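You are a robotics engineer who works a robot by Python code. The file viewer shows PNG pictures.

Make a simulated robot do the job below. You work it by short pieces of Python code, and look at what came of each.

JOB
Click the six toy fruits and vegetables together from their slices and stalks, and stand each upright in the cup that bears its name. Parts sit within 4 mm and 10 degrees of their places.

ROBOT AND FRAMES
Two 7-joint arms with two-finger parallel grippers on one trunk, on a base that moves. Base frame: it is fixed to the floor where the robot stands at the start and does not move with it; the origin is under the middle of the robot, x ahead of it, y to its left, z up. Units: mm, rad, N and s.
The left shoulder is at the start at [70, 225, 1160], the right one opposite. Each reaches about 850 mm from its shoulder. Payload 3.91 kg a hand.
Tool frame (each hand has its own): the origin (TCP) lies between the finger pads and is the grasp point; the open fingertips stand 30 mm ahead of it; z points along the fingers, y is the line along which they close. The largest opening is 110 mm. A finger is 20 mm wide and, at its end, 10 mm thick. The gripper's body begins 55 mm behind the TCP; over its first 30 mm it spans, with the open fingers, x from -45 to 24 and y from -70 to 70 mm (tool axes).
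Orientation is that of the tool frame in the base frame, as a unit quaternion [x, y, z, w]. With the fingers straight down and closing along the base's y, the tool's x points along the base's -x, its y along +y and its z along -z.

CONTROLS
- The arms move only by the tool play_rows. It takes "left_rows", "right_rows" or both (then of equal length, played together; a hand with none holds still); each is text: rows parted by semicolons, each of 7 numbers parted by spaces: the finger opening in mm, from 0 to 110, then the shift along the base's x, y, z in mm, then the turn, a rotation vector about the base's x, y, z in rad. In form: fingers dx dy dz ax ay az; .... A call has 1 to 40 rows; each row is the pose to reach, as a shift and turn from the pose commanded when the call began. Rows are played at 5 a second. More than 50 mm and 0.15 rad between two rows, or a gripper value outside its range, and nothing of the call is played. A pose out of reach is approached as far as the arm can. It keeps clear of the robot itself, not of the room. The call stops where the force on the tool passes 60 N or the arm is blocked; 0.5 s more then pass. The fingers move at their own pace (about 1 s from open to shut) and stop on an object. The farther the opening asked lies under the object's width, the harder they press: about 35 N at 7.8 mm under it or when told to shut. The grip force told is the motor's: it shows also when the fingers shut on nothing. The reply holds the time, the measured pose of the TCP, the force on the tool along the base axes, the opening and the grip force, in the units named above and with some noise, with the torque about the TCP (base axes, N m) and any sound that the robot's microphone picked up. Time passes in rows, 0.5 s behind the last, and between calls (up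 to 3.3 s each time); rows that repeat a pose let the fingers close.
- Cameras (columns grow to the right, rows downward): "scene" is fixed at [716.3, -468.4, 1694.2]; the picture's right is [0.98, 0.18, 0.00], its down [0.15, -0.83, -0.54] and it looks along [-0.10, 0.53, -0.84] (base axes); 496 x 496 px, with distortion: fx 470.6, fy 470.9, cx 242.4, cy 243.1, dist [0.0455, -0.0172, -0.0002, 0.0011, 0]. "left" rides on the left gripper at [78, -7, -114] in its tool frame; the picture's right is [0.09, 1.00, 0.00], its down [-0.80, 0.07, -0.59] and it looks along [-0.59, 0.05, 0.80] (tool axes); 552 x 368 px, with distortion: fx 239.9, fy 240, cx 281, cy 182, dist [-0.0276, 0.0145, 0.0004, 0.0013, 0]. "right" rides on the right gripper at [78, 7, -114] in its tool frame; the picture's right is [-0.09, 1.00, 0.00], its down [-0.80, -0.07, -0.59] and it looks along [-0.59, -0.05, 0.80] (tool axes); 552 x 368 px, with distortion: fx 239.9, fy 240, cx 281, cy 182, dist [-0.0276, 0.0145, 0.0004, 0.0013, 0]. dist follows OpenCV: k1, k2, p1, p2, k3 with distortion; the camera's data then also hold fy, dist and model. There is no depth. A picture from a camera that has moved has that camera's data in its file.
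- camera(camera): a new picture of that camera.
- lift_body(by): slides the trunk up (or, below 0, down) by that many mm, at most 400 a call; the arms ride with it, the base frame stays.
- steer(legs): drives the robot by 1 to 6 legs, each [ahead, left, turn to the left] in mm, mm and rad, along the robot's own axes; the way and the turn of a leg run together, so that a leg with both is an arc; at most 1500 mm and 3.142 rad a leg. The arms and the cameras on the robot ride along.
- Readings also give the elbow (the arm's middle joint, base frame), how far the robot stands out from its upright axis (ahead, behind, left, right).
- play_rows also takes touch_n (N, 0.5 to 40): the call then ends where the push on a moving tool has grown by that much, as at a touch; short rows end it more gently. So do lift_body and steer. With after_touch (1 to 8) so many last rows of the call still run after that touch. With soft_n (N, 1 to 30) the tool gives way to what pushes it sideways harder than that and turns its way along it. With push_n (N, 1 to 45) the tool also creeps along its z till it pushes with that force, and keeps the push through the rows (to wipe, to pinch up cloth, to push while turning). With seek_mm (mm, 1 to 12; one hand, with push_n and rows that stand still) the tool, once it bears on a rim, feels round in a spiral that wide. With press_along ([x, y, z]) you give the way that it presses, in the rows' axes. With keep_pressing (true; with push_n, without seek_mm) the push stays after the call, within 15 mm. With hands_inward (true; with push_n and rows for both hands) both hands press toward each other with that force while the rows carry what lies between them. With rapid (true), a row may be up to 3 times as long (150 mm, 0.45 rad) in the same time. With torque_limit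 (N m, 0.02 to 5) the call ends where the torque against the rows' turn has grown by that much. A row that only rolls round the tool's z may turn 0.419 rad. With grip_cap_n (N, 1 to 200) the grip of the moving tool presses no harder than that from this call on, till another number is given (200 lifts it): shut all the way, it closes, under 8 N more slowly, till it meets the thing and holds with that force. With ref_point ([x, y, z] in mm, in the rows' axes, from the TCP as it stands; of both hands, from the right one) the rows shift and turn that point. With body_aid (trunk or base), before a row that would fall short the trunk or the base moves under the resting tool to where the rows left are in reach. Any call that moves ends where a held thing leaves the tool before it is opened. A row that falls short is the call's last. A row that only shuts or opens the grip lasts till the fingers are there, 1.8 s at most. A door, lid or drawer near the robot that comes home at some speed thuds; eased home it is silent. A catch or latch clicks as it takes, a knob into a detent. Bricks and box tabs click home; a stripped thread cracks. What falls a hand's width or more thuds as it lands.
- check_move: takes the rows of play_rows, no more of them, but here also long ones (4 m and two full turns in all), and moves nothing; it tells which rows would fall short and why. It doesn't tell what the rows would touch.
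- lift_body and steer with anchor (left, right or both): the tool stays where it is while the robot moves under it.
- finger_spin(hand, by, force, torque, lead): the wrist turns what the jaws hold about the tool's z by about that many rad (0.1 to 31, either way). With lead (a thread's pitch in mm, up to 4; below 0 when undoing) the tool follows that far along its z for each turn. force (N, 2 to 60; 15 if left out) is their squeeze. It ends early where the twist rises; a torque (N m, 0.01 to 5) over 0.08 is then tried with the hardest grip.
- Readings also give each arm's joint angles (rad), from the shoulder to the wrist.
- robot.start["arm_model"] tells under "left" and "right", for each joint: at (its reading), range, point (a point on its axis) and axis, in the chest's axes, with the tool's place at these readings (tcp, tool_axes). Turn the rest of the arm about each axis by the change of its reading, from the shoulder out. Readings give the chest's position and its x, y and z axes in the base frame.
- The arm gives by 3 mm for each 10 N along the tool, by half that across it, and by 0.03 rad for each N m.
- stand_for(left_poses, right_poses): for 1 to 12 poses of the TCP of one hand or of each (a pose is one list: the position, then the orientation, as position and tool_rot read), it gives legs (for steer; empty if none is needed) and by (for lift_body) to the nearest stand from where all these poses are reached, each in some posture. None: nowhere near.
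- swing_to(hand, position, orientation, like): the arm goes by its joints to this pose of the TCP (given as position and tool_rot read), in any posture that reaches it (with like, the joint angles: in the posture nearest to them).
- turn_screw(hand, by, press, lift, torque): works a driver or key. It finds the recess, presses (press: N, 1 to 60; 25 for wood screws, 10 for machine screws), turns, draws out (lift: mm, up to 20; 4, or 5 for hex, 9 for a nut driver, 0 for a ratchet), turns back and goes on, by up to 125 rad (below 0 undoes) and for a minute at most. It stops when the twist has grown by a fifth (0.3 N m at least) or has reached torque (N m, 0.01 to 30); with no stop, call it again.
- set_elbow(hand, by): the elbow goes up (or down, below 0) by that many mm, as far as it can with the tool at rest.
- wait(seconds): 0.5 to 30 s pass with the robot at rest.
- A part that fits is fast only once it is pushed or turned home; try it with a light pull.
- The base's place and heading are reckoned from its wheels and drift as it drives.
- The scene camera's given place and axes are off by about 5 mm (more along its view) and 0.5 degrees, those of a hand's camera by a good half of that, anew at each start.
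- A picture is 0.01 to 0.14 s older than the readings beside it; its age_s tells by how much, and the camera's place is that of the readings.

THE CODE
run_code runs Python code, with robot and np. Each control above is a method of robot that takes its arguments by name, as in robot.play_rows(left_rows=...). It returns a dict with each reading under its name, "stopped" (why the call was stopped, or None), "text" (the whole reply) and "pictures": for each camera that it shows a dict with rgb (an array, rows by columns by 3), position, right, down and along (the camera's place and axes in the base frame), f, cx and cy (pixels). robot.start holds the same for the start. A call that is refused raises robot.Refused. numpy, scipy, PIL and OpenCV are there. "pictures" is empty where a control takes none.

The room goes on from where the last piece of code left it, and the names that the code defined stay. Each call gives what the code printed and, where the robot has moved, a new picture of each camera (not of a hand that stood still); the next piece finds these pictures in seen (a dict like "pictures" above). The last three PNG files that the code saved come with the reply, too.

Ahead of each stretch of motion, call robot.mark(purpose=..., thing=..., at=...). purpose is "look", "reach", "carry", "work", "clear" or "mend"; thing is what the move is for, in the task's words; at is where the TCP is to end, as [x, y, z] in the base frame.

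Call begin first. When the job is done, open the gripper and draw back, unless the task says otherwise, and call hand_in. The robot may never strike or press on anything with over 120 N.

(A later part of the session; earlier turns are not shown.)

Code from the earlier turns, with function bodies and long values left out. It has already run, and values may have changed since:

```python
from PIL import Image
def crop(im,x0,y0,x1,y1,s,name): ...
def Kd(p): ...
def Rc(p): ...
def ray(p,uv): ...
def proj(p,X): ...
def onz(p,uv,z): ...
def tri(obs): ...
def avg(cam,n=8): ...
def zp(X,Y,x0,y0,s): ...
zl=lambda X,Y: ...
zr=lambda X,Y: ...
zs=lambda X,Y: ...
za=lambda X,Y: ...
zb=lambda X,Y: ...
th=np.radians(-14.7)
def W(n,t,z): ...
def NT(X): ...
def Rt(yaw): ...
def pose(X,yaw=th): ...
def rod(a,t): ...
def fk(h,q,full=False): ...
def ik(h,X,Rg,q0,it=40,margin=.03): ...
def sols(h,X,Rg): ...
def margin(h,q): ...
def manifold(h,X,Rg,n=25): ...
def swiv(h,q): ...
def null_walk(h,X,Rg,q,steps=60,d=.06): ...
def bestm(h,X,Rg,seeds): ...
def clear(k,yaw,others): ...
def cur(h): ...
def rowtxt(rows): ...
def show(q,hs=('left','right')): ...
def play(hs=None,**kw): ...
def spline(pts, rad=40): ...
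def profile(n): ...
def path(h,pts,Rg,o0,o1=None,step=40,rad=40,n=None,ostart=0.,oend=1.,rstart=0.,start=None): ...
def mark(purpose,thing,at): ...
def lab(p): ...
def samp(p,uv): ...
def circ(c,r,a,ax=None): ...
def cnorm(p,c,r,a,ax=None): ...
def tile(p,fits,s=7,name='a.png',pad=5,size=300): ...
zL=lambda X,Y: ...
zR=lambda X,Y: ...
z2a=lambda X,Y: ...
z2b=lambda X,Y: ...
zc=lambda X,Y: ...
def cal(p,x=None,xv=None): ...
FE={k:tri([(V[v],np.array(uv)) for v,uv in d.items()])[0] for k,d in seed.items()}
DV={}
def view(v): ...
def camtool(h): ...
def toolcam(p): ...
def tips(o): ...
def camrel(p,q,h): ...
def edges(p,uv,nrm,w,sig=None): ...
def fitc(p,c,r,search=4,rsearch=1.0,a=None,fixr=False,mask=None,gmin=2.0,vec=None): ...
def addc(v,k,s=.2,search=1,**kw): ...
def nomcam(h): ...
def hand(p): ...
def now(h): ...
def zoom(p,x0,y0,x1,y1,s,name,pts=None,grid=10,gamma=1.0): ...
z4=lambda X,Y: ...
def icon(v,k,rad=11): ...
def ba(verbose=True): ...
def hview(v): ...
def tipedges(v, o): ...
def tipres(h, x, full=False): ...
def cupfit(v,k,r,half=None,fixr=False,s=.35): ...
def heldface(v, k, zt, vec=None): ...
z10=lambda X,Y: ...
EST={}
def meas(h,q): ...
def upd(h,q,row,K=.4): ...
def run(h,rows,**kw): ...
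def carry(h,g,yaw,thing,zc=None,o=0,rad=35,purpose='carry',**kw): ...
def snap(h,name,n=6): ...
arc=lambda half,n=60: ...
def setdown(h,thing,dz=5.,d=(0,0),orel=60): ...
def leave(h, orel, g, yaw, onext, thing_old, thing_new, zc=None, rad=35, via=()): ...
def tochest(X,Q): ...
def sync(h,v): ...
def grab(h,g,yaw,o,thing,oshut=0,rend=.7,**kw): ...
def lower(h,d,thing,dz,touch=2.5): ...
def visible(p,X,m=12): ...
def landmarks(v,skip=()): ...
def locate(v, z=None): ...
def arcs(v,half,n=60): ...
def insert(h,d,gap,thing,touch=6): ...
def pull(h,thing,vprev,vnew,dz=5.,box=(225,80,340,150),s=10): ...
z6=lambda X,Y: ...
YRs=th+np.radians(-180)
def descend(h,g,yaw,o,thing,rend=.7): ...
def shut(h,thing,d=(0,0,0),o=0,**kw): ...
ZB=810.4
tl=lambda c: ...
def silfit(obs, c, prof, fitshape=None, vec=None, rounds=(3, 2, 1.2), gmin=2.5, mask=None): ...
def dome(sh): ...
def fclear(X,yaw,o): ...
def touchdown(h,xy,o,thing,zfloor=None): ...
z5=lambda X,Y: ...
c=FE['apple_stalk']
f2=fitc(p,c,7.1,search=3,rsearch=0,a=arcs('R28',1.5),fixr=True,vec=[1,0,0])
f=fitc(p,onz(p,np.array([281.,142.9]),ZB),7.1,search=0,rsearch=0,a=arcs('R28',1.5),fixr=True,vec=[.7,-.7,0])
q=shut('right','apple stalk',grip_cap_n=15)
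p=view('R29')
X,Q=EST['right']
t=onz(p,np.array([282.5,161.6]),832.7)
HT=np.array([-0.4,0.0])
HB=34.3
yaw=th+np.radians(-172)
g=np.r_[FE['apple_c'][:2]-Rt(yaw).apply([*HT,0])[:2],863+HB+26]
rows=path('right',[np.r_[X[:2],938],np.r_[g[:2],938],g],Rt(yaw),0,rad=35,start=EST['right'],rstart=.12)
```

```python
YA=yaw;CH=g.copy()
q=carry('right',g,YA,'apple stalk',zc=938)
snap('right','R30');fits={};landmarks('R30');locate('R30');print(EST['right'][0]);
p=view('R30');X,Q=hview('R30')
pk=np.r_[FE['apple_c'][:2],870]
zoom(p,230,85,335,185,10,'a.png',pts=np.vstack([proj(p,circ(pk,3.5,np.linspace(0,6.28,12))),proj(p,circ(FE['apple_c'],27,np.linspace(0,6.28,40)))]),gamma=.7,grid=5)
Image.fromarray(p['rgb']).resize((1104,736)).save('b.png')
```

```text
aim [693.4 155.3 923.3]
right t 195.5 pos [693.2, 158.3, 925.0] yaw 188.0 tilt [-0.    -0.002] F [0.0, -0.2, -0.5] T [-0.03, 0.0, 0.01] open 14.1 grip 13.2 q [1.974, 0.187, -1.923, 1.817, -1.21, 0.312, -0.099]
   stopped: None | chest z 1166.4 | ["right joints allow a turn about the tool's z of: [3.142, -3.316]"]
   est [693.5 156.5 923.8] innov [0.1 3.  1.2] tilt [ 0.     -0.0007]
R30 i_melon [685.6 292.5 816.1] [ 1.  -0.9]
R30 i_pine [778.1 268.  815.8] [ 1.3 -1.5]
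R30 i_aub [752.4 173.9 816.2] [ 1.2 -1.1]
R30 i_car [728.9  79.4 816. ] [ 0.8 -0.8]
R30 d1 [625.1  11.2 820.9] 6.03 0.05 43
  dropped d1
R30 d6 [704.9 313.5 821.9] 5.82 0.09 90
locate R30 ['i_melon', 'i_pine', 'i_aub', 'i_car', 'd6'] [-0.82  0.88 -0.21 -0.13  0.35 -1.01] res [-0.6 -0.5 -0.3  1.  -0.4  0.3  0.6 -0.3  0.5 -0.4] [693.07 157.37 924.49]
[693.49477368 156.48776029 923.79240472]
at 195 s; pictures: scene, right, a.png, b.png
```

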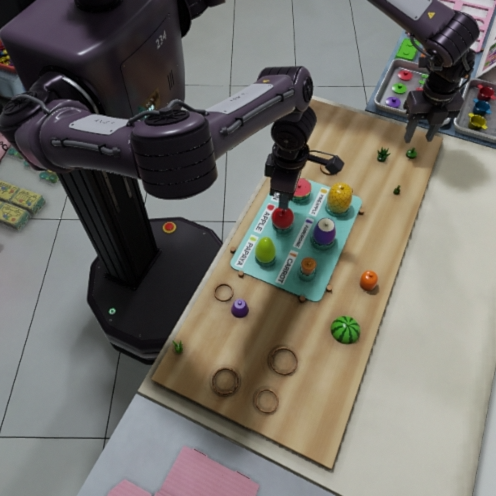

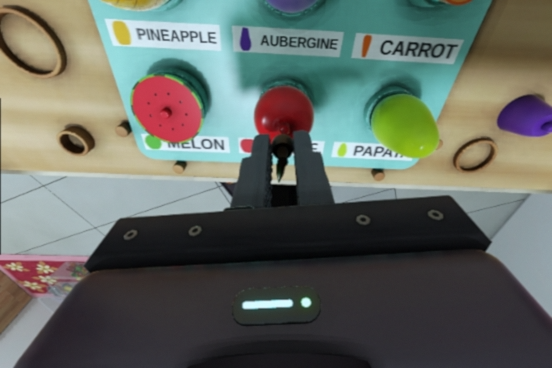

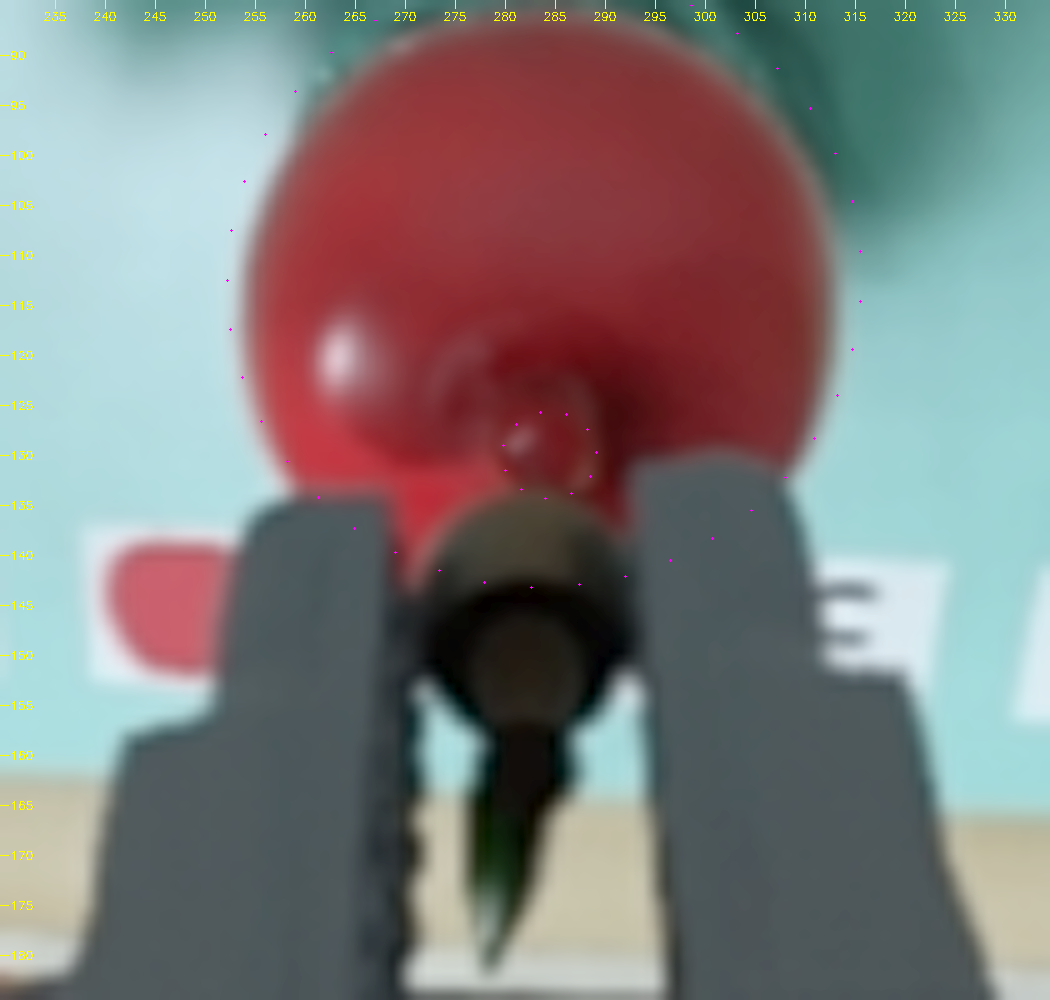

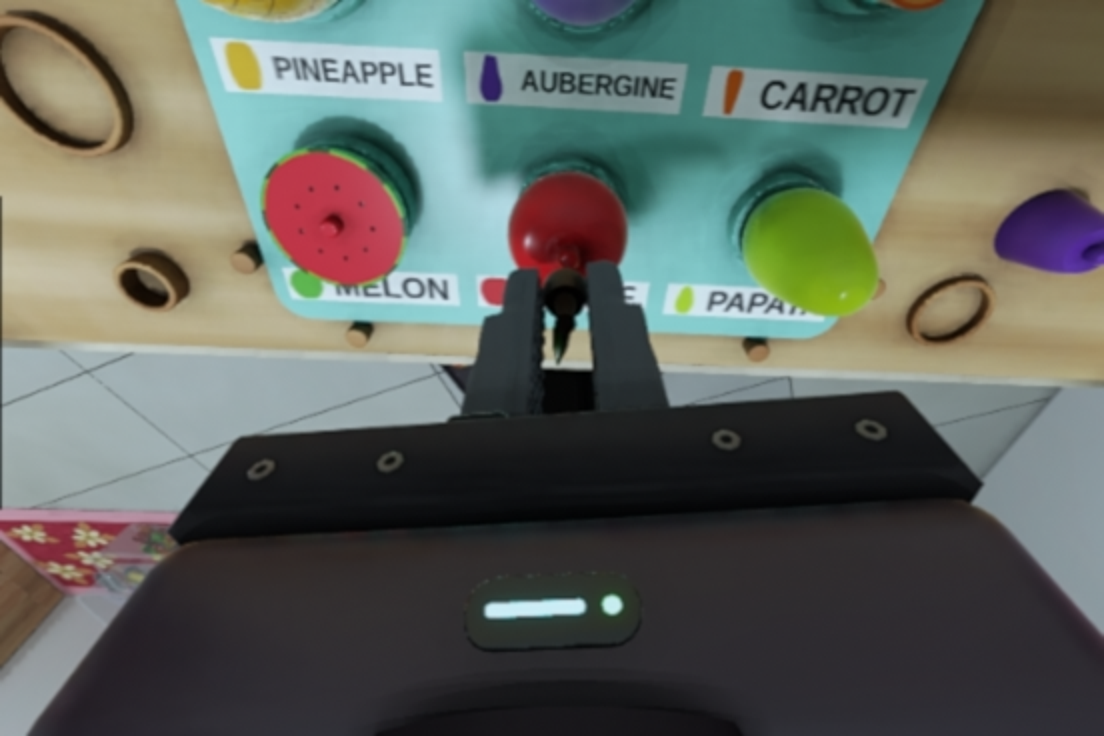

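```python
sync('right','R30');p=view('R30');X,Q=EST['right']
cb=X+Q.apply([*HT,HB])
fb=fitc(p,cb,7.2,search=1,rsearch=0,a=arcs('R30',1.25),fixr=False,vec=[0,1,0]);print('base',tl(fb['c']).round(2),fb['r'],fb['res'],fb['n'])
fb2=fitc(p,cb,7.2,search=1,rsearch=0,a=arcs('R30',1.25),fixr=True,vec=[0,1,0]);print('base',tl(fb2['c']).round(2),fb2['res'],fb2['n'])
# peg tip by triangulation with the left views
obs=[(p,np.array([284.1,129.8])),(view('L42'),np.array([108.2,164.6])),(view('L43'),np.array([88.4,180.3]))]
T,r_=tri(obs);print(T,r_,tl(T))
for z in (868,869,870,871): print(z,tl(onz(p,np.array([284.1,129.8]),z)).round(2))
# apple outline
ell=lambda sh:[(z,sh[0]*np.sqrt(max(1-((z-sh[2])/sh[1])**2,1e-4))) for z in np.linspace(-14,18,17)]
def msk(pp,e):
    if pp is p: return (e[:,1]<128)
    return e[:,1]<190
views=[p,view('L42'),view('L43'),view('L44')]
c,sh,res,out=silfit(views,FE['apple_c'],ell,[25,26,3],vec=[0,-1,0],mask=msk);print(c,sh,res,tl(c))
out['b']=(p,fb2);tile(None,out)
print(CH,X)
```

```text
base [-0.31  0.16 34.3 ] 7.093218880913723 0.08392276816004676 59
base [-0.45  0.17 34.3 ] 0.10112869292905609 58
[692.98760039 155.66460594 869.99068912] [array([-0.1,  0.4]), array([-0.4,  0.5]), array([ 1. , -0.4])] [ 0.11343688  1.68763925 54.50116662]
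868 [-0.47  1.71 56.49]
869 [-2.000e-02  1.740e+00  5.549e+01]
870 [ 0.43  1.76 54.49]
871 [ 0.88  1.79 53.49]
[692.55026074 155.67693678 839.        ] [24.62414091 27.37694311  3.94932668] 0.29197727599424184 [-0.32229404  1.71406254 85.49186959]
[693.44686176 155.2789162  923.3       ] [693.07165424 157.37440682 924.49121822]
at 195 s; pictures: a.png
```

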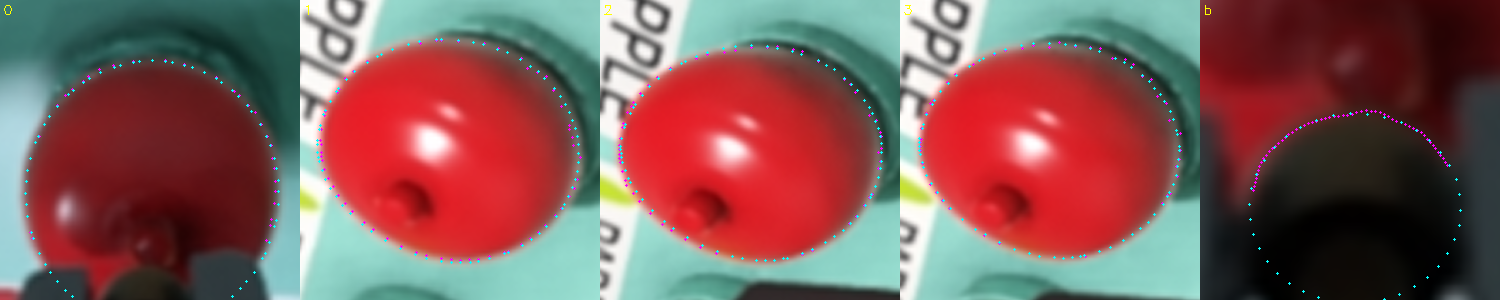

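```python
def approach(h,d,dz,thing):
    mark('carry',thing,EST[h][0]+[*d,-dz])
    n=max(2,int(np.ceil(dz/7)));rows=[[0,*(np.array(d)*min(1,(i+1)/(n-1))),-dz*s,0,0,0] for i,s in enumerate(profile(n))]
    return run(h,rows)
ASH=sh.copy();AC=c.copy()
d=np.array([0.0,-0.7]);CH=CH+[*d,-16]
q=approach('right',d,16,'apple stalk')
snap('right','R31');fits={};landmarks('R31');locate('R31');sync('right','R31')
p=view('R31');X,Q=EST['right']
fb=fitc(p,X+Q.apply([*HT,HB]),7.1,search=1,rsearch=0,a=arcs('R31',1.25),fixr=True,vec=[0,1,0]);print('base',tl(fb['c']).round(2),fb['res'],fb['n'])
c,_,res,out=silfit([p],AC,lambda s:ell(ASH),None,vec=[0,-1,0],mask=lambda pp,e:e[:,1]<128);print(c,res,tl(c).round(2))
c0,_,res,_=silfit([view('R30')],AC,lambda s:ell(ASH),None,vec=[0,-1,0],mask=lambda pp,e:e[:,1]<128);print('in R30',c0,res)
print('peg',tl(T).round(2),'CH',CH,X)
out['b']=(p,fb);tile(None,out,size=450)
```

```text
right t 196.5 pos [693.0, 156.6, 910.0] yaw 188.0 tilt [-0.    -0.002] F [0.9, -0.1, 0.7] T [-0.01, 0.0, 0.0] open 14.1 grip 13.2 q [1.943, 0.18, -1.944, 1.81, -1.192, 0.281, -0.103]
   stopped: None | chest z 1166.4 | ["right joints allow a turn about the tool's z of: [3.142, -3.316]"]
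   est [693.  156.6 909.1] innov [-0.1 -0.2  1.4] tilt [-0.0001 -0.0012]
R31 i_melon [683.5 294.3 816.1] [0.4 1.3]
R31 i_pine [776.9 269.6 815.8] [0.4 0.7]
R31 i_aub [751.4 175.2 816.2] [0.2 0.7]
R31 i_car [727.9  80.3 816. ] [-0.5  0.9]
R31 d1 [623.2  28.7 820.9] 22.24 0.12 27
  dropped d1
R31 d6 [703.4 315.1 821.9] 5.78 0.1 90
locate R31 ['i_melon', 'i_pine', 'i_aub', 'i_car', 'd6'] [-0.15 -0.26 -0.32  0.99  0.34  0.84] res [-0.7 -2.2 -0.1  1.2 -0.2  0.7  0.9 -0.3  0.1 -0.5] [693.56 156.59 909.09]
base [-0.14 -0.29 34.3 ] 0.07659955763018939 53
[692.80637966 155.81609903 839.        ] 0.15782224543485768 [-0.73  0.71 70.09]
in R30 [692.64231289 155.68543478 839.        ] 0.14311672239838913
peg [-0.5  0.9 39.1] CH [693.44686176 154.5789162  907.3       ] [693.56129244 156.58689763 909.0903251 ]
at 197 s; pictures: scene, right, a.png
```

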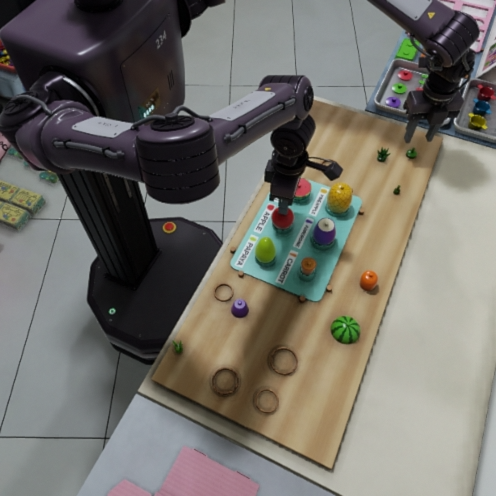

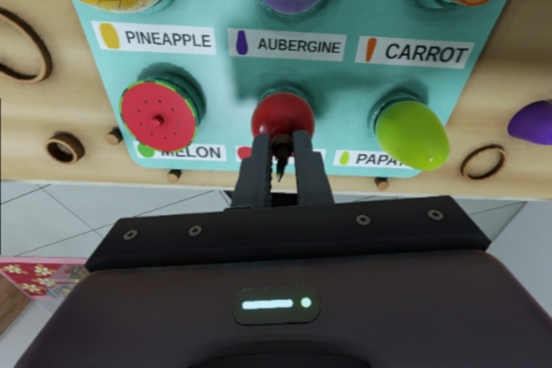

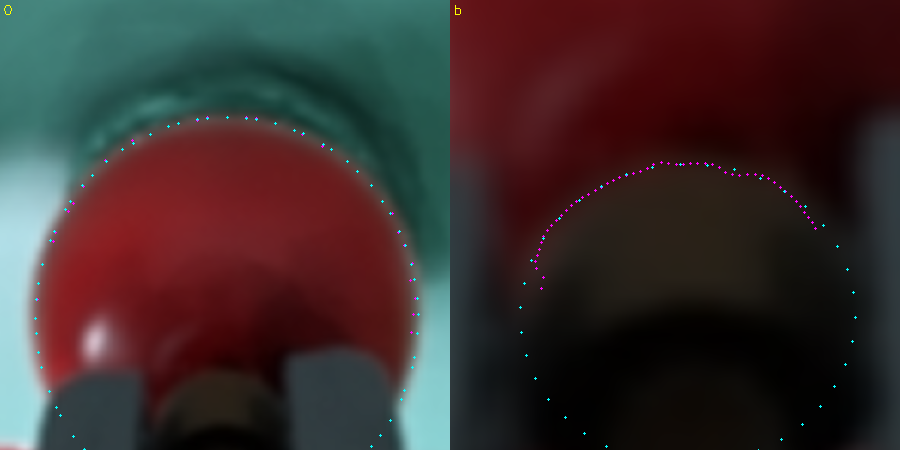

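```python
d=Q.apply([-0.05,0.7,0])[:2];print(d)
q=insert('right',d,12.3,'apple stalk',touch=6);print([l for l in q['text'].split('\n') if 'heard' in l or 'stop' in l])
p=snap('right','R32');zoom(p,230,85,335,185,9,'a.png',gamma=.7,grid=5)
```

```text
[-0.13049372 -0.68954297]
right t 198.8 pos [693.3, 155.5, 898.2] yaw 187.9 tilt [ 0.002 -0.002] F [-0.3, -0.5, 0.3] T [-0.02, -0.02, 0.01] open 14.1 grip 13.2 q [1.92, 0.176, -1.958, 1.805, -1.18, 0.255, -0.105]
   stopped: stopped in row 8 (right hand): the force on the tool changed by as much as was asked; the commanded pose now lies on the row's line, as far along as the tool got | chest z 1166.4 | ["right joints allow a turn about the tool's z of: [3.142, -3.316]", 'heard: snap', "stopped in row 8 (right hand): the force on the tool changed by as much as was asked; the commanded pose now lies on the row's line, as far along as the tool got"]
   est [693.5 155.8 898.4] innov [ 0.2 -0.2  5.6] tilt [ 0.001  -0.0021]
gap left 1.6 SNAP
['heard: snap', "stopped in row 8 (right hand): the force on the tool changed by as much as was asked; the commanded pose now lies on the row's line, as far along as the tool got"]
at 199 s; pictures: scene, right, a.png
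```

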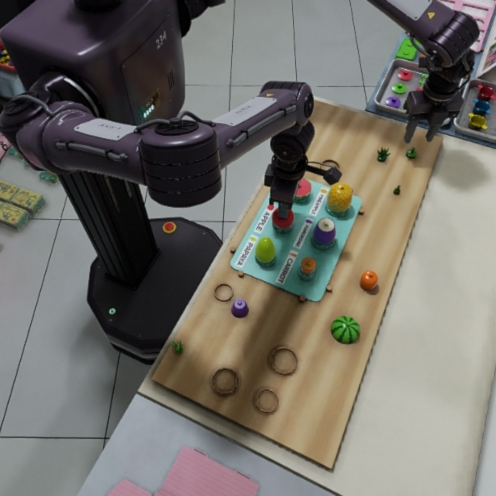

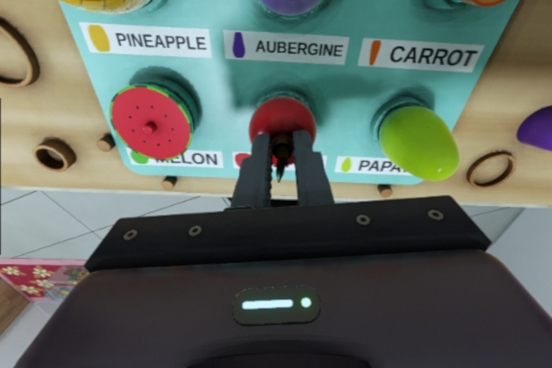

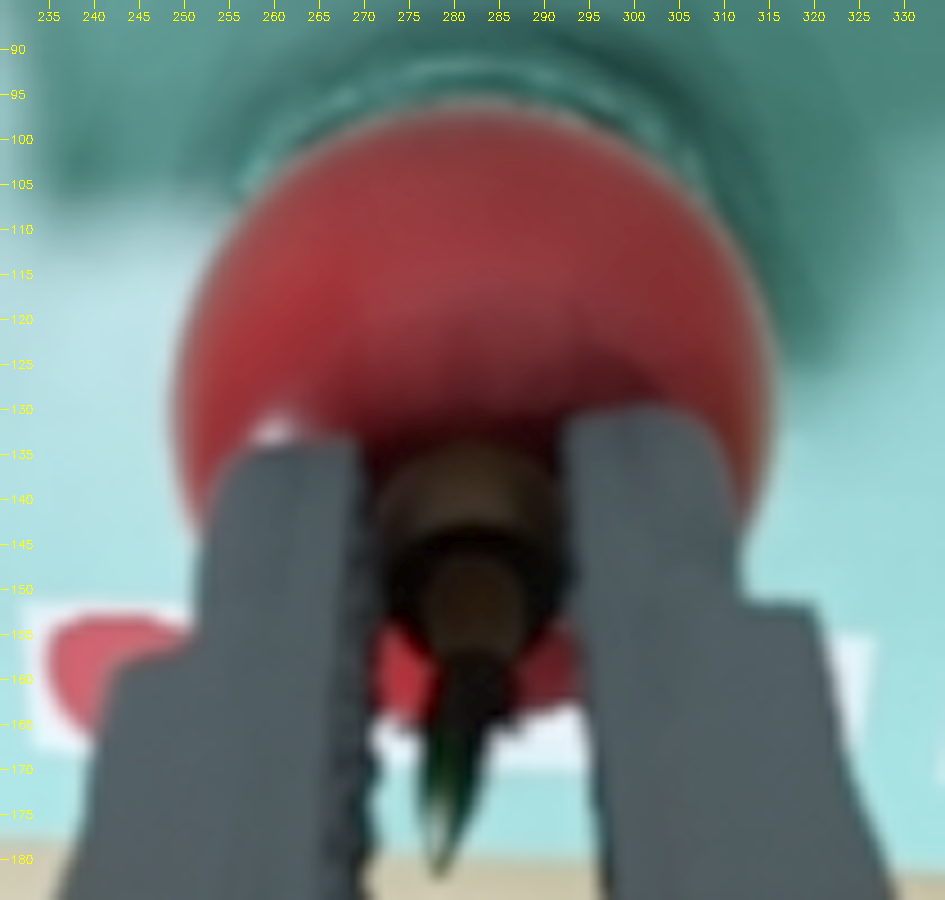

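```python
q=pull('right','apple stalk','R32','R33',box=(225,80,340,160),s=7)
```

```text
right t 199.4 pos [693.3, 156.7, 903.3] yaw 188.0 tilt [-0.    -0.002] F [0.6, -0.5, -0.6] T [-0.02, -0.01, 0.05] open 14.1 grip 13.1 q [1.929, 0.18, -1.95, 1.808, -1.187, 0.265, -0.105]
   stopped: None | chest z 1166.4 | ["right joints allow a turn about the tool's z of: [3.142, -3.316]"]
   est [693.3 156.  903.2] innov [-0.4  0.4 -0.4] tilt [ 0.0006 -0.0022]
at 199 s; pictures: scene, right, a.png
```

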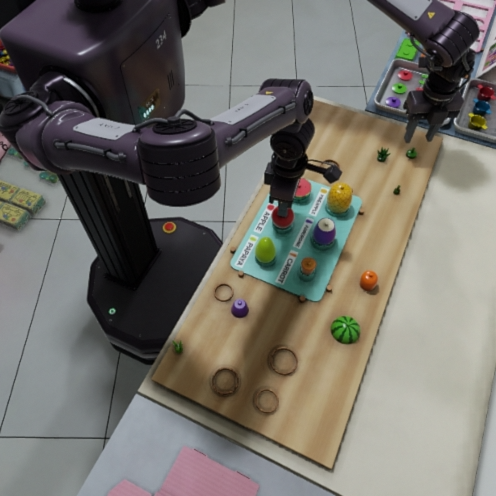

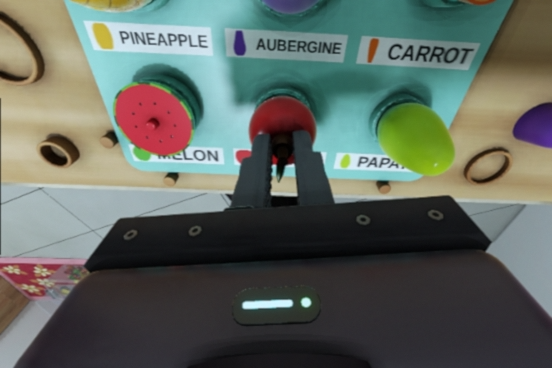

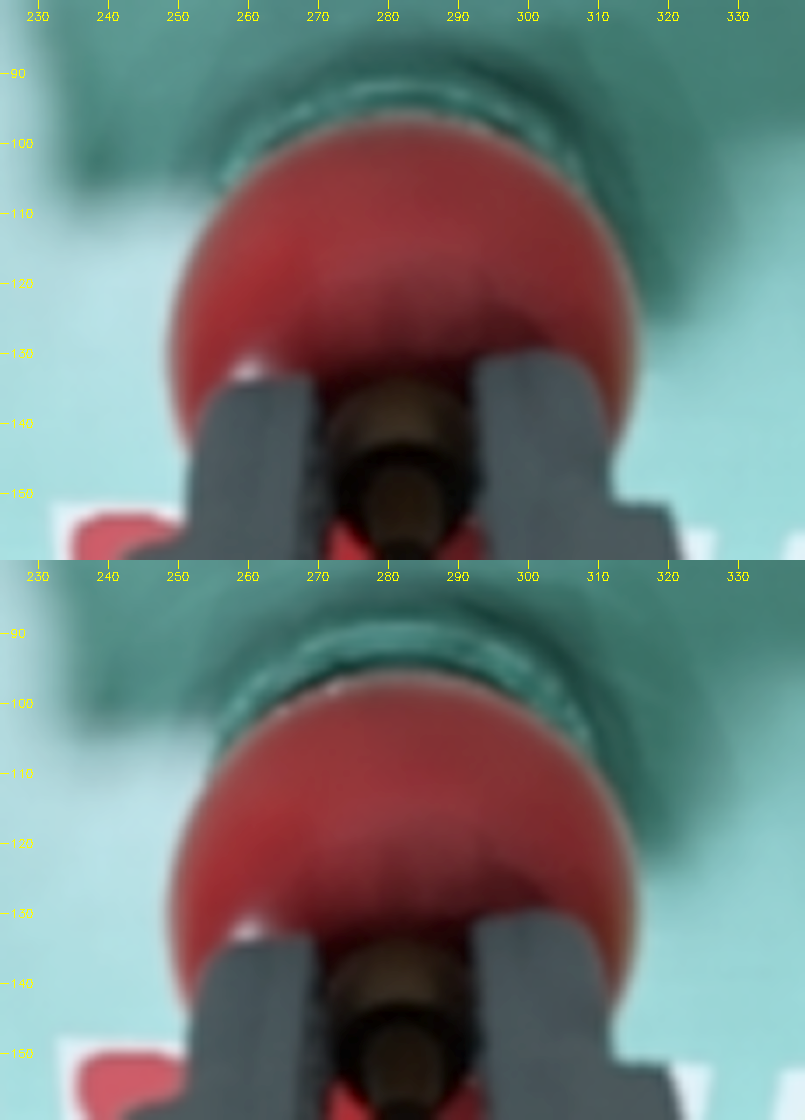

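```python
views=[view(v) for v in ('R6','R26','R27','R28','L36')]
c,sh,res,out=silfit(views,[853,-74,ZB],dome,[29.5,30,2.],vec=[0,1,0],rounds=(5,3,2,1.2),mask=lambda pp,e:e[:,1]<215);print(c,sh,res)
tile(None,out)
for v in ('R6','R26','R27','R28','L36'): print(v,view(v)['position'].round(0),v in DV)
```

```text
[852.6109914  -73.00618424 810.4       ] [28.74163169 30.54745932  1.93826248] 0.4268094098657116
R6 [ 875.  -92. 1021.] True
R26 [ 914. -253. 1008.] False
R27 [ 919. -254. 1009.] False
R28 [ 914. -253.  957.] False
L36 [ 702.  128. 1026.] True
at 199 s; pictures: a.png
```

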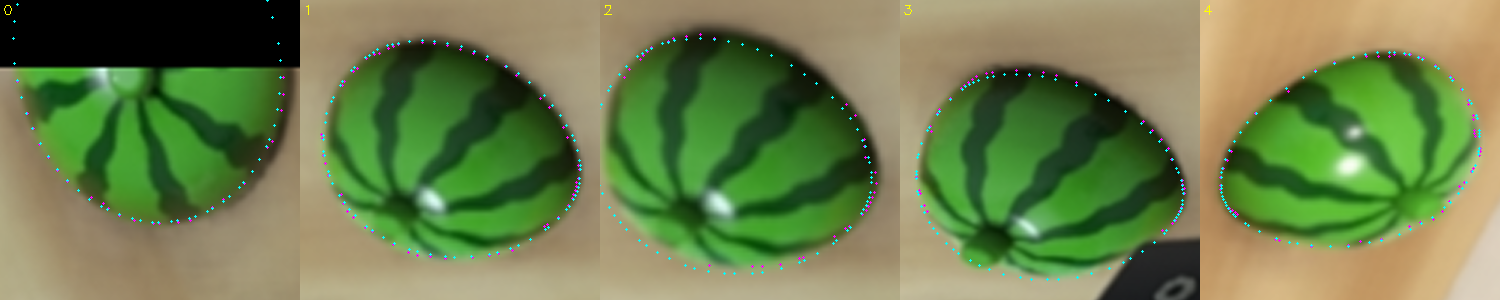

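```python
FE['melon_top']=c.copy();MSH=np.array([29.3,30.5,2.])
def stripes(p,c,levels,mask=None):
    out=[]
    a=np.radians(np.arange(0,360,1.))
    for z,r_ in levels:
        P=circ(np.array(c)+[0,0,z],r_,a);n=np.c_[np.cos(a)*r_/29.3**2,np.sin(a)*r_/29.3**2,np.full(360,z/30.5**2)];n/=np.linalg.norm(n,axis=1)[:,None]
        v=p['position']-P;v/=np.linalg.norm(v,axis=1)[:,None];uv=proj(p,P);ok=((n*v).sum(1)>.35)&(uv[:,1]>2)&(uv[:,1]<(mask or 215))
        if ok.sum()<60: continue
        L=samp(p,uv)[:,0];from scipy.ndimage import uniform_filter1d as uf
        Lm=uf(L*ok,45,mode='wrap')/np.maximum(uf(ok*1.,45,mode='wrap'),1e-3);s=-(L/Lm-1)*ok
        z8=(s*np.exp(8j*a)).sum()/ok.sum();out.append(z8)
        sp=[abs((s*np.exp(k*1j*a)).sum()/ok.sum()) for k in (7,8,9,10)]
    z8=np.mean(out);return np.degrees(np.angle(z8))/8%45,abs(z8),np.round(sp,2),np.round(np.degrees(np.angle(out))/8%45)
lv=[(30.5*np.sin(t),29.3*np.cos(t)) for t in np.radians(np.arange(10,60,4))]
for v in ('R6','R26','R28','L36'):
    p=view(v);cc,_,res,_=silfit([p],c,lambda s:dome(MSH),None,vec=[0,1,0],rounds=(5,3,2,1.2),mask=lambda pp,e:e[:,1]<215)
    print(v,cc.round(1),stripes(p,cc if v!='R6' else c,lv))
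# bottom half: rind ring
p=view('R30');a=np.radians(np.arange(0,360,1.));
f=fitc(p,FE['melon_bot_c'],27.6,search=3,rsearch=.5,vec=[0,-1,0]);print(f['c'],f['r'])
L=samp(p,proj(p,circ(f['c'],f['r']+1.2,a)))[:,0];z8=(-(L-L.mean())*np.exp(8j*a)).mean();print(np.degrees(np.angle(z8))/8%45,abs(z8),[round(abs(((L-L.mean())*np.exp(k*1j*a)).mean()),2) for k in (6,7,8,9,10)])
zoom(p,120,60,215,150,9,'a.png',pts=proj(p,circ(f['c'],31,np.angle(z8)/8+np.arange(8)*np.pi/4)))
```

```text
code104:10: RuntimeWarning: divide by zero encountered in divide
  Lm=uf(L*ok,45,mode='wrap')/np.maximum(uf(ok*1.,45,mode='wrap'),1e-3);s=-(L/Lm-1)*ok
code104:10: RuntimeWarning: invalid value encountered in multiply
  Lm=uf(L*ok,45,mode='wrap')/np.maximum(uf(ok*1.,45,mode='wrap'),1e-3);s=-(L/Lm-1)*ok
R6 [853.3 -73.  810.4] (np.float64(nan), np.float64(nan), array([nan, nan, nan, nan]), array([nan, nan, nan, nan, nan, nan, nan, nan, nan]))
R26 [851.6 -73.1 810.4] (np.float64(23.880008298411425), np.float64(0.16739948495289433), array([0.04, 0.15, 0.12, 0.01]), array([24., 22., 23., 24., 25., 24., 23., 24., 25., 26., 24., 23., 24.]))
R28 [853.4 -73.2 810.4] (np.float64(20.203657411658362), np.float64(0.1612091769288694), array([0.03, 0.11, 0.18, 0.17]), array([20., 20., 21., 22., 22., 20., 20., 21., 22., 20., 18., 18., 18.]))
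L36 [852.8 -73.8 810.4] (np.float64(nan), np.float64(nan), array([0.02, 0.1 , 0.14, 0.07]), array([nan, nan, nan, nan, nan, nan, nan, nan, nan, nan, nan, nan, 22.]))
[718.14891657 249.39829265 843.29769597] 27.72770673923296
30.120354955249518 4.576093853468925 [np.float64(0.41), np.float64(0.55), np.float64(4.58), np.float64(0.24), np.float64(0.29)]
at 199 s; pictures: a.png
```

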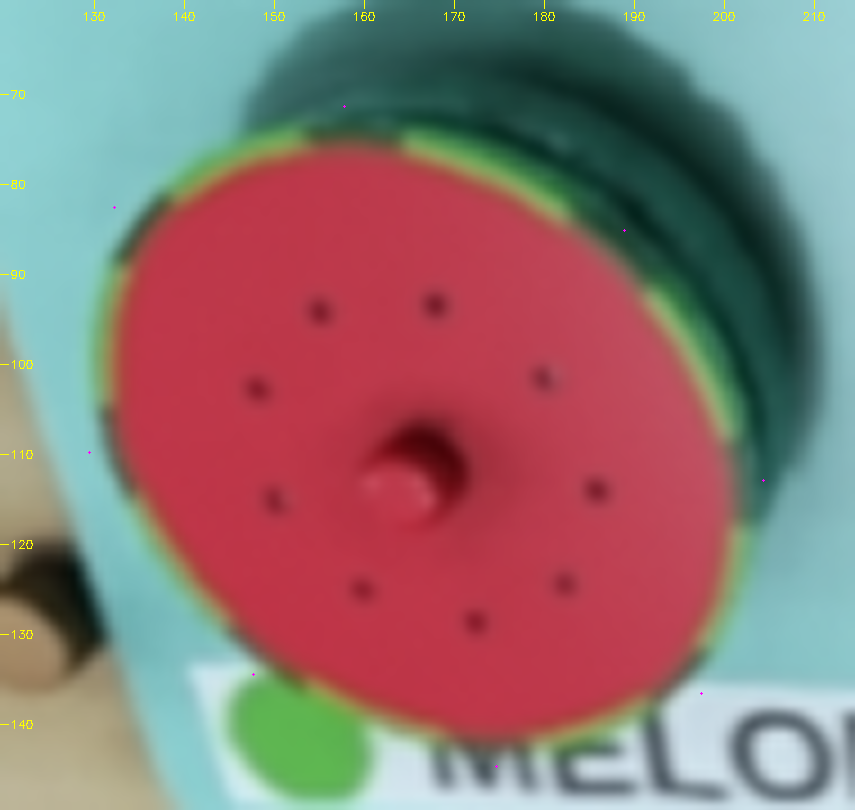

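```python
setdown('right','apple',dz=5.,d=(0,0))
YM=th+np.radians(-177)
g=np.r_[852.8,-73.2,895.]
q=leave('right',40,g,YM,74,'apple','melon top',zc=940)
p=snap('right','R34');X,Q=EST['right']
fits={};landmarks('R34');locate('R34');p=view('R34');X,Q=hview('R34')
cc,sh,res,out=silfit([p],FE['melon_top'],lambda s:dome(MSH),None,vec=[0,1,0],rounds=(5,3,2,1.2),mask=lambda pp,e:e[:,1]<140);print(cc,res,tl(cc))
f=fitc(p,cc,29.3,search=2,rsearch=.5,a=arcs('R34',1.3),vec=[0,1,0]);print(f['c'],f['r'],f['res'],tl(f['c']))
out['b']=(p,f);tile(None,out,size=450)
```

```text
right t 200.3 pos [694.5, 155.5, 897.4] yaw 187.9 tilt [-0.    -0.002] F [-0.9, 0.1, 1.2] T [-0.02, 0.01, 0.03] open 14.1 grip 13.1 q [1.918, 0.176, -1.958, 1.801, -1.18, 0.255, -0.108]
   stopped: None | chest z 1166.5 | ["right joints allow a turn about the tool's z of: [3.142, -3.316]"]
   est [693.8 155.7 897.8] innov [ 1.2 -0.8 -1.1] tilt [ 0.0002 -0.0025]
right t 201.2 pos [694.3, 155.3, 897.0] yaw 188.0 tilt [-0.002 -0.004] F [-0.6, 0.6, 0.0] T [0.0, -0.02, 0.01] open 39.9 grip 0.1 q [1.918, 0.176, -1.958, 1.799, -1.182, 0.257, -0.11]
   stopped: None | chest z 1166.4 | ["right joints allow a turn about the tool's z of: [3.142, -3.316]"]
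   est [694.1 155.4 897.3] innov [ 0.6 -0.7 -1.1] tilt [-0.0007 -0.0032]
aim [852.8 -73.2 895. ]
right t 203.9 pos [853.9, -71.6, 897.7] yaw 182.9 tilt [0.002 0.004] F [0.7, 0.0, 0.2] T [0.0, -0.03, -0.02] open 73.9 grip 0.0 q [1.862, 0.241, -2.264, 1.03, -1.157, 0.553, -0.82]
   stopped: None | chest z 1166.9 | ["right joints allow a turn about the tool's z of: [4.014, -2.269]"]
   est [853.1 -72.5 895.8] innov [0.9 1.7 1.9] tilt [0.001  0.0014]
[851.8871891  -74.07934402 810.4       ] 0.31270045643110933 [-0.98182804  1.90977417 85.349016  ]
[852.09801372 -73.64873953 810.4       ] 29.22937905327848 0.18384014739807936 [-0.86282325  1.44533425 85.34982915]
at 204 s; pictures: scene, right, a.png
```

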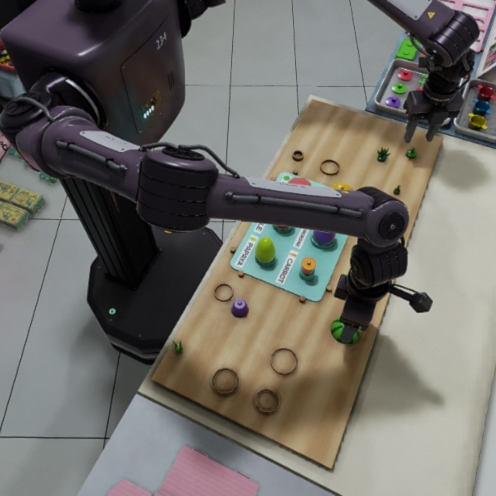

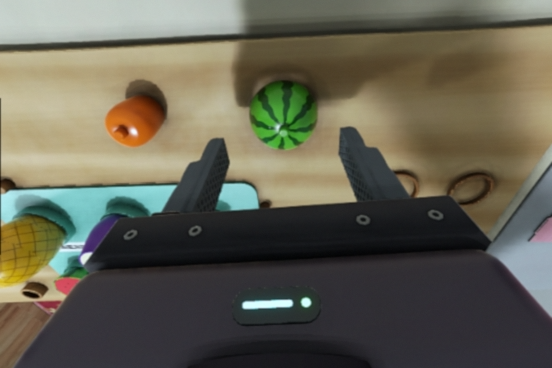

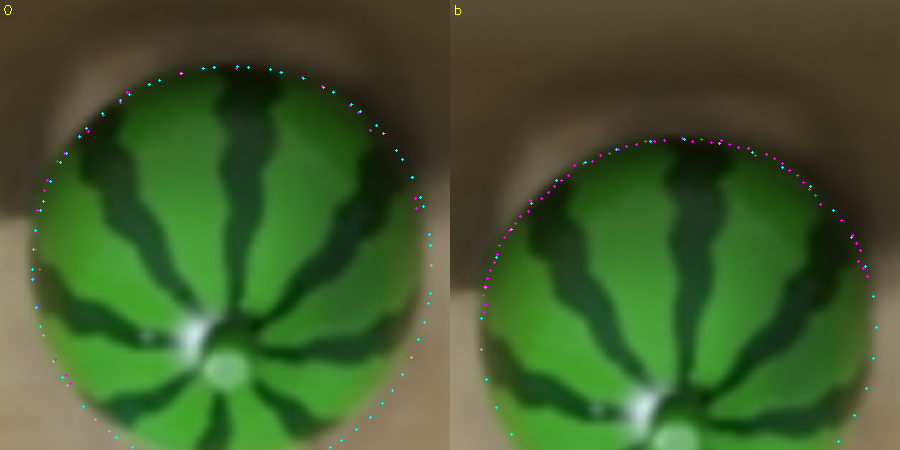

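```python
FE['melon_top']=np.r_[852.1,-73.7,ZB]
q=touchdown('right',FE['melon_top'][:2],74,'melon top')
p=snap('right','R35');X,Q=EST['right']
f=fitc(p,np.r_[FE['melon_top'][:2],X[2]-30.9],29.3,search=3,rsearch=.5,a=arcs('R35',1.2),vec=[0,1,0]);print(f['c'],f['r'],f['res'],tl(f['c']))
tile(None,{'b':(p,f)},size=450)
```

```text
aim [852.1 -73.7 841.2]
right t 207.0 pos [852.9, -73.6, 842.6] yaw 182.9 tilt [0.002 0.002] F [0.2, 0.8, -0.6] T [-0.02, 0.01, 0.04] open 73.9 grip 0.0 q [1.737, 0.239, -2.234, 0.97, -1.115, 0.473, -0.838]
   stopped: stopped in row 13 (right hand): the force on the tool changed by as much as was asked; the commanded pose now lies on the row's line, as far along as the tool got | chest z 1166.8 | ["right joints allow a turn about the tool's z of: [4.189, -2.269]", "stopped in row 13 (right hand): the force on the tool changed by as much as was asked; the commanded pose now lies on the row's line, as far along as the tool got"]
   est [852.5 -73.8 842.4] innov [ 1.  -0.4  4.2] tilt [0.0018 0.0016]
[853.44615703 -72.62165495 811.54602476] 28.235591403304703 0.15248941731732027 [ 0.63091654 -1.32592752 30.90356171]
at 207 s; pictures: scene, right, a.png
```

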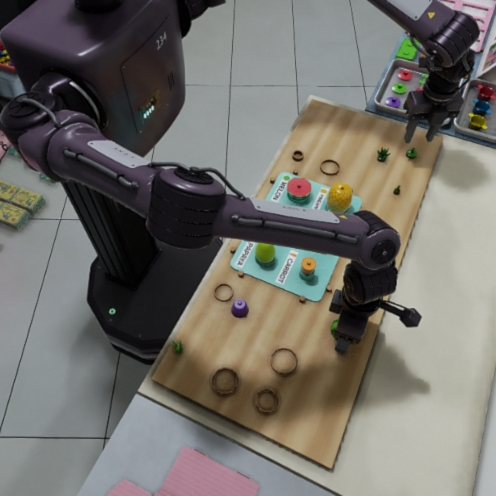

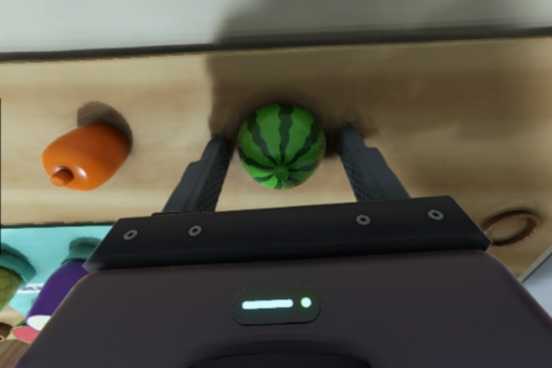

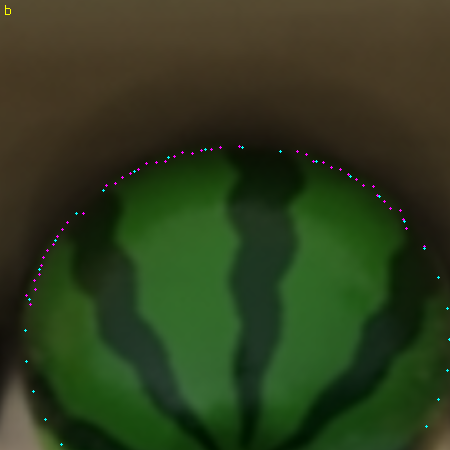

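```python
q=shut('right','melon top',grip_cap_n=9)
p=snap('right','R36');X,Q=EST['right']
f=fitc(p,X+Q.apply([0,0,30.9]),29.0,search=3,rsearch=.5,a=arcs('R36',1.1),vec=[0,1,0]);print(f['c'],f['r'],f['res'],tl(f['c']))
f2=fitc(p,X+Q.apply([0,0,30.9]),29.0,search=3,rsearch=0,a=arcs('R36',1.1),vec=[0,1,0],fixr=True);print(f2['res'],tl(f2['c']))
print(stripes(p,f2['c'],lv,mask=190))
zoom(p,220,90,345,200,8,'a.png',pts=proj(p,circ(f2['c'],29,np.linspace(0,6.28,60))),gamma=.7,grid=5)
```

```text
right t 208.9 pos [852.5, -75.5, 843.3] yaw 183.0 tilt [0.002 0.002] F [0.2, -1.1, 1.4] T [0.0, 0.04, 0.01] open 56.9 grip 8.8 q [1.735, 0.237, -2.236, 0.965, -1.115, 0.475, -0.843]
   stopped: None | chest z 1166.9 | ["right joints allow a turn about the tool's z of: [4.189, -2.269]"]
   est [852.8 -74.9 842.6] innov [ 0.7 -2.5  0.3] tilt [0.002  0.0015]
[851.95061021 -74.70563934 811.653341  ] 29.2619814982966 0.18337413391922475 [-0.88951784  0.07778551 30.8983812 ]
0.21254227083085378 [-0.60322644  0.04361618 30.89891946]
(np.float64(20.36104767785324), np.float64(0.19242915495369226), array([0.01, 0.15, 0.1 , 0.03]), array([22., 21., 20., 21., 21., 19., 18., 17., 20., 23., 21., 20., 21.]))
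at 209 s; pictures: scene, right, a.png
```

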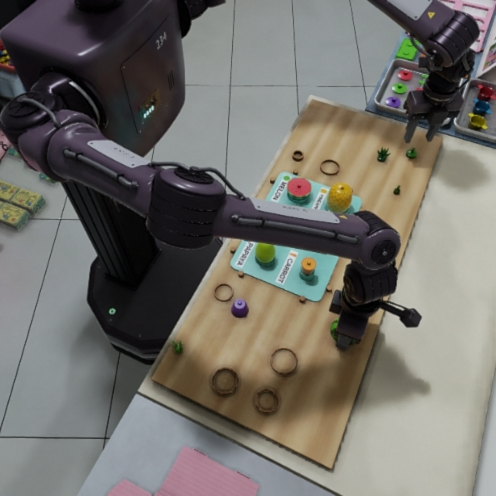

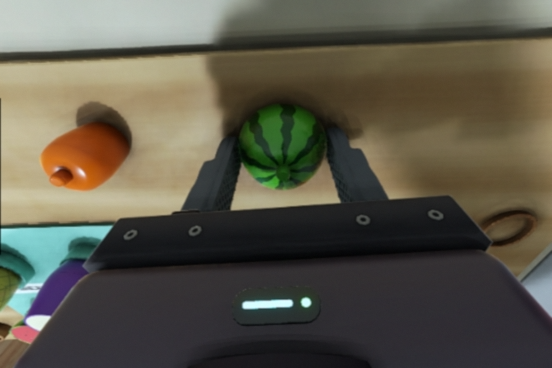

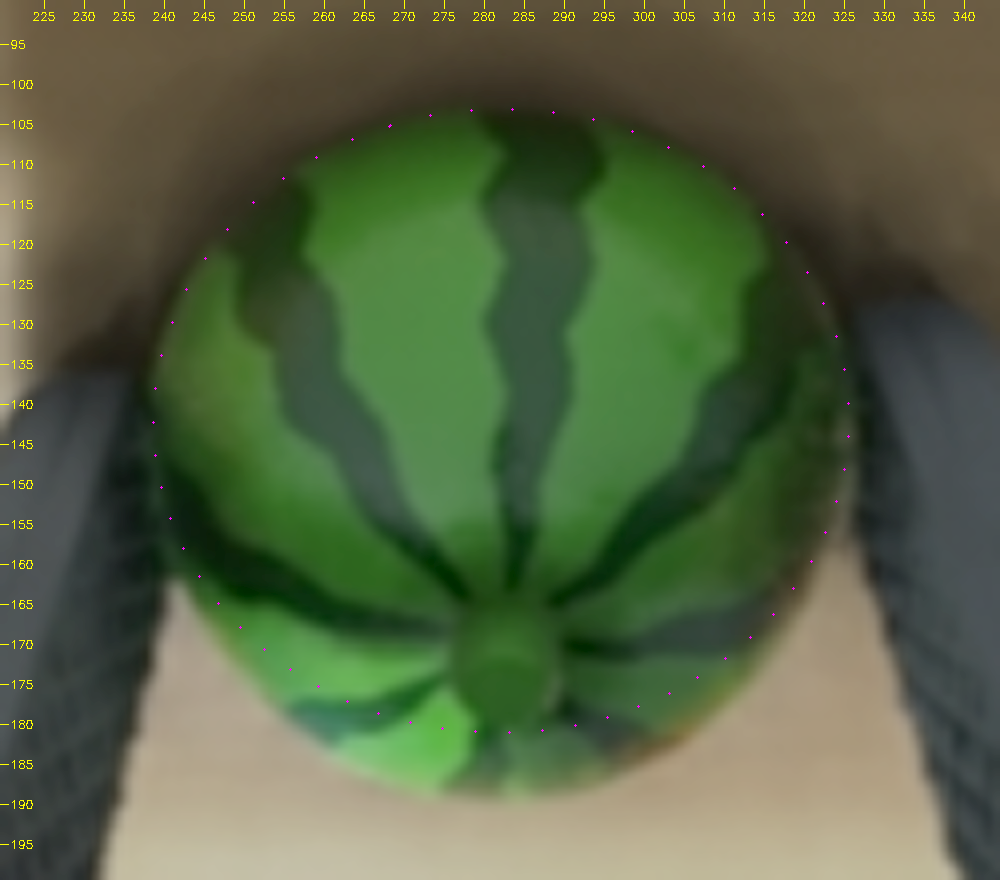

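```python
HT=np.array([-0.9,0.08]);HB=31.0
YA=th+np.radians(-168.5)
tc=np.array([718.1,249.2,843.3])
g=np.r_[tc[:2]-Rt(YA).apply([*HT,0])[:2],tc[2]+HB+23];CH=g.copy()
X=EST['right'][0]
rows=path('right',[np.r_[X[:2],940],np.r_[g[:2],940],g],Rt(YA),0,rad=35,start=EST['right'],rstart=.12)
t=robot.check_move(right_rows=rowtxt(rows))['text'];print(t[-300:])
if 'every row' in t:
    q=carry('right',g,YA,'melon top',zc=940)
    snap('right','R37');fits={};landmarks('R37');locate('R37');print(EST['right'][0]);
    p=view('R37');X,Q=hview('R37')
    zoom(p,220,70,345,200,8,'a.png',pts=np.vstack([proj(p,circ(tc,27.7,np.linspace(0,6.28,60))),proj(p,circ(X+Q.apply([*HT,HB]),29.25,np.linspace(0,6.28,60)))]),gamma=.7,grid=5)
```

```text
every row is in reach
aim [719.  249.2 897.3]
right t 212.1 pos [716.6, 250.9, 898.1] yaw 191.1 tilt [-0.004  0.   ] F [0.3, 0.0, -0.2] T [-0.01, -0.05, 0.05] open 57.1 grip 9.1 q [1.916, -0.136, -1.948, 1.527, -1.159, 0.36, -0.101]
   stopped: None | chest z 1168.4 | ["right joints allow a turn about the tool's z of: [3.142, -2.094]"]
   est [718.1 249.8 897.8] innov [-2.4  1.4  1.2] tilt [-0.0018  0.0004]
R37 i_pap [634.  109.8 815.4] [-5.3  0.9]
  dropped i_pap
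R37 i_pine [778.9 268.5 815.8] [ 1.  -2.7]
R37 i_aub [753.8 174.4 816.2] [ 1.3 -3. ]
R37 i_car [730.2  79.6 816. ] [ 1.5 -2.6]
numpy/_core/fromnumeric.py:3860: RuntimeWarning: Mean of empty slice.
  return _methods._mean(a, axis=axis, dtype=dtype,
numpy/_core/_methods.py:144: RuntimeWarning: invalid value encountered in scalar divide
  ret = ret.dtype.type(ret / rcount)
locate R37 ['i_pine', 'i_aub', 'i_car'] [-0.68  1.61  0.27 -0.91 -0.45  0.13] res [-0.1 -0.3 -0.2  1.1  0.1 -0.3] [716.63 250.77 898.59]
[718.06114874 249.80842817 897.77879905]
at 212 s; pictures: scene, right, a.png
```

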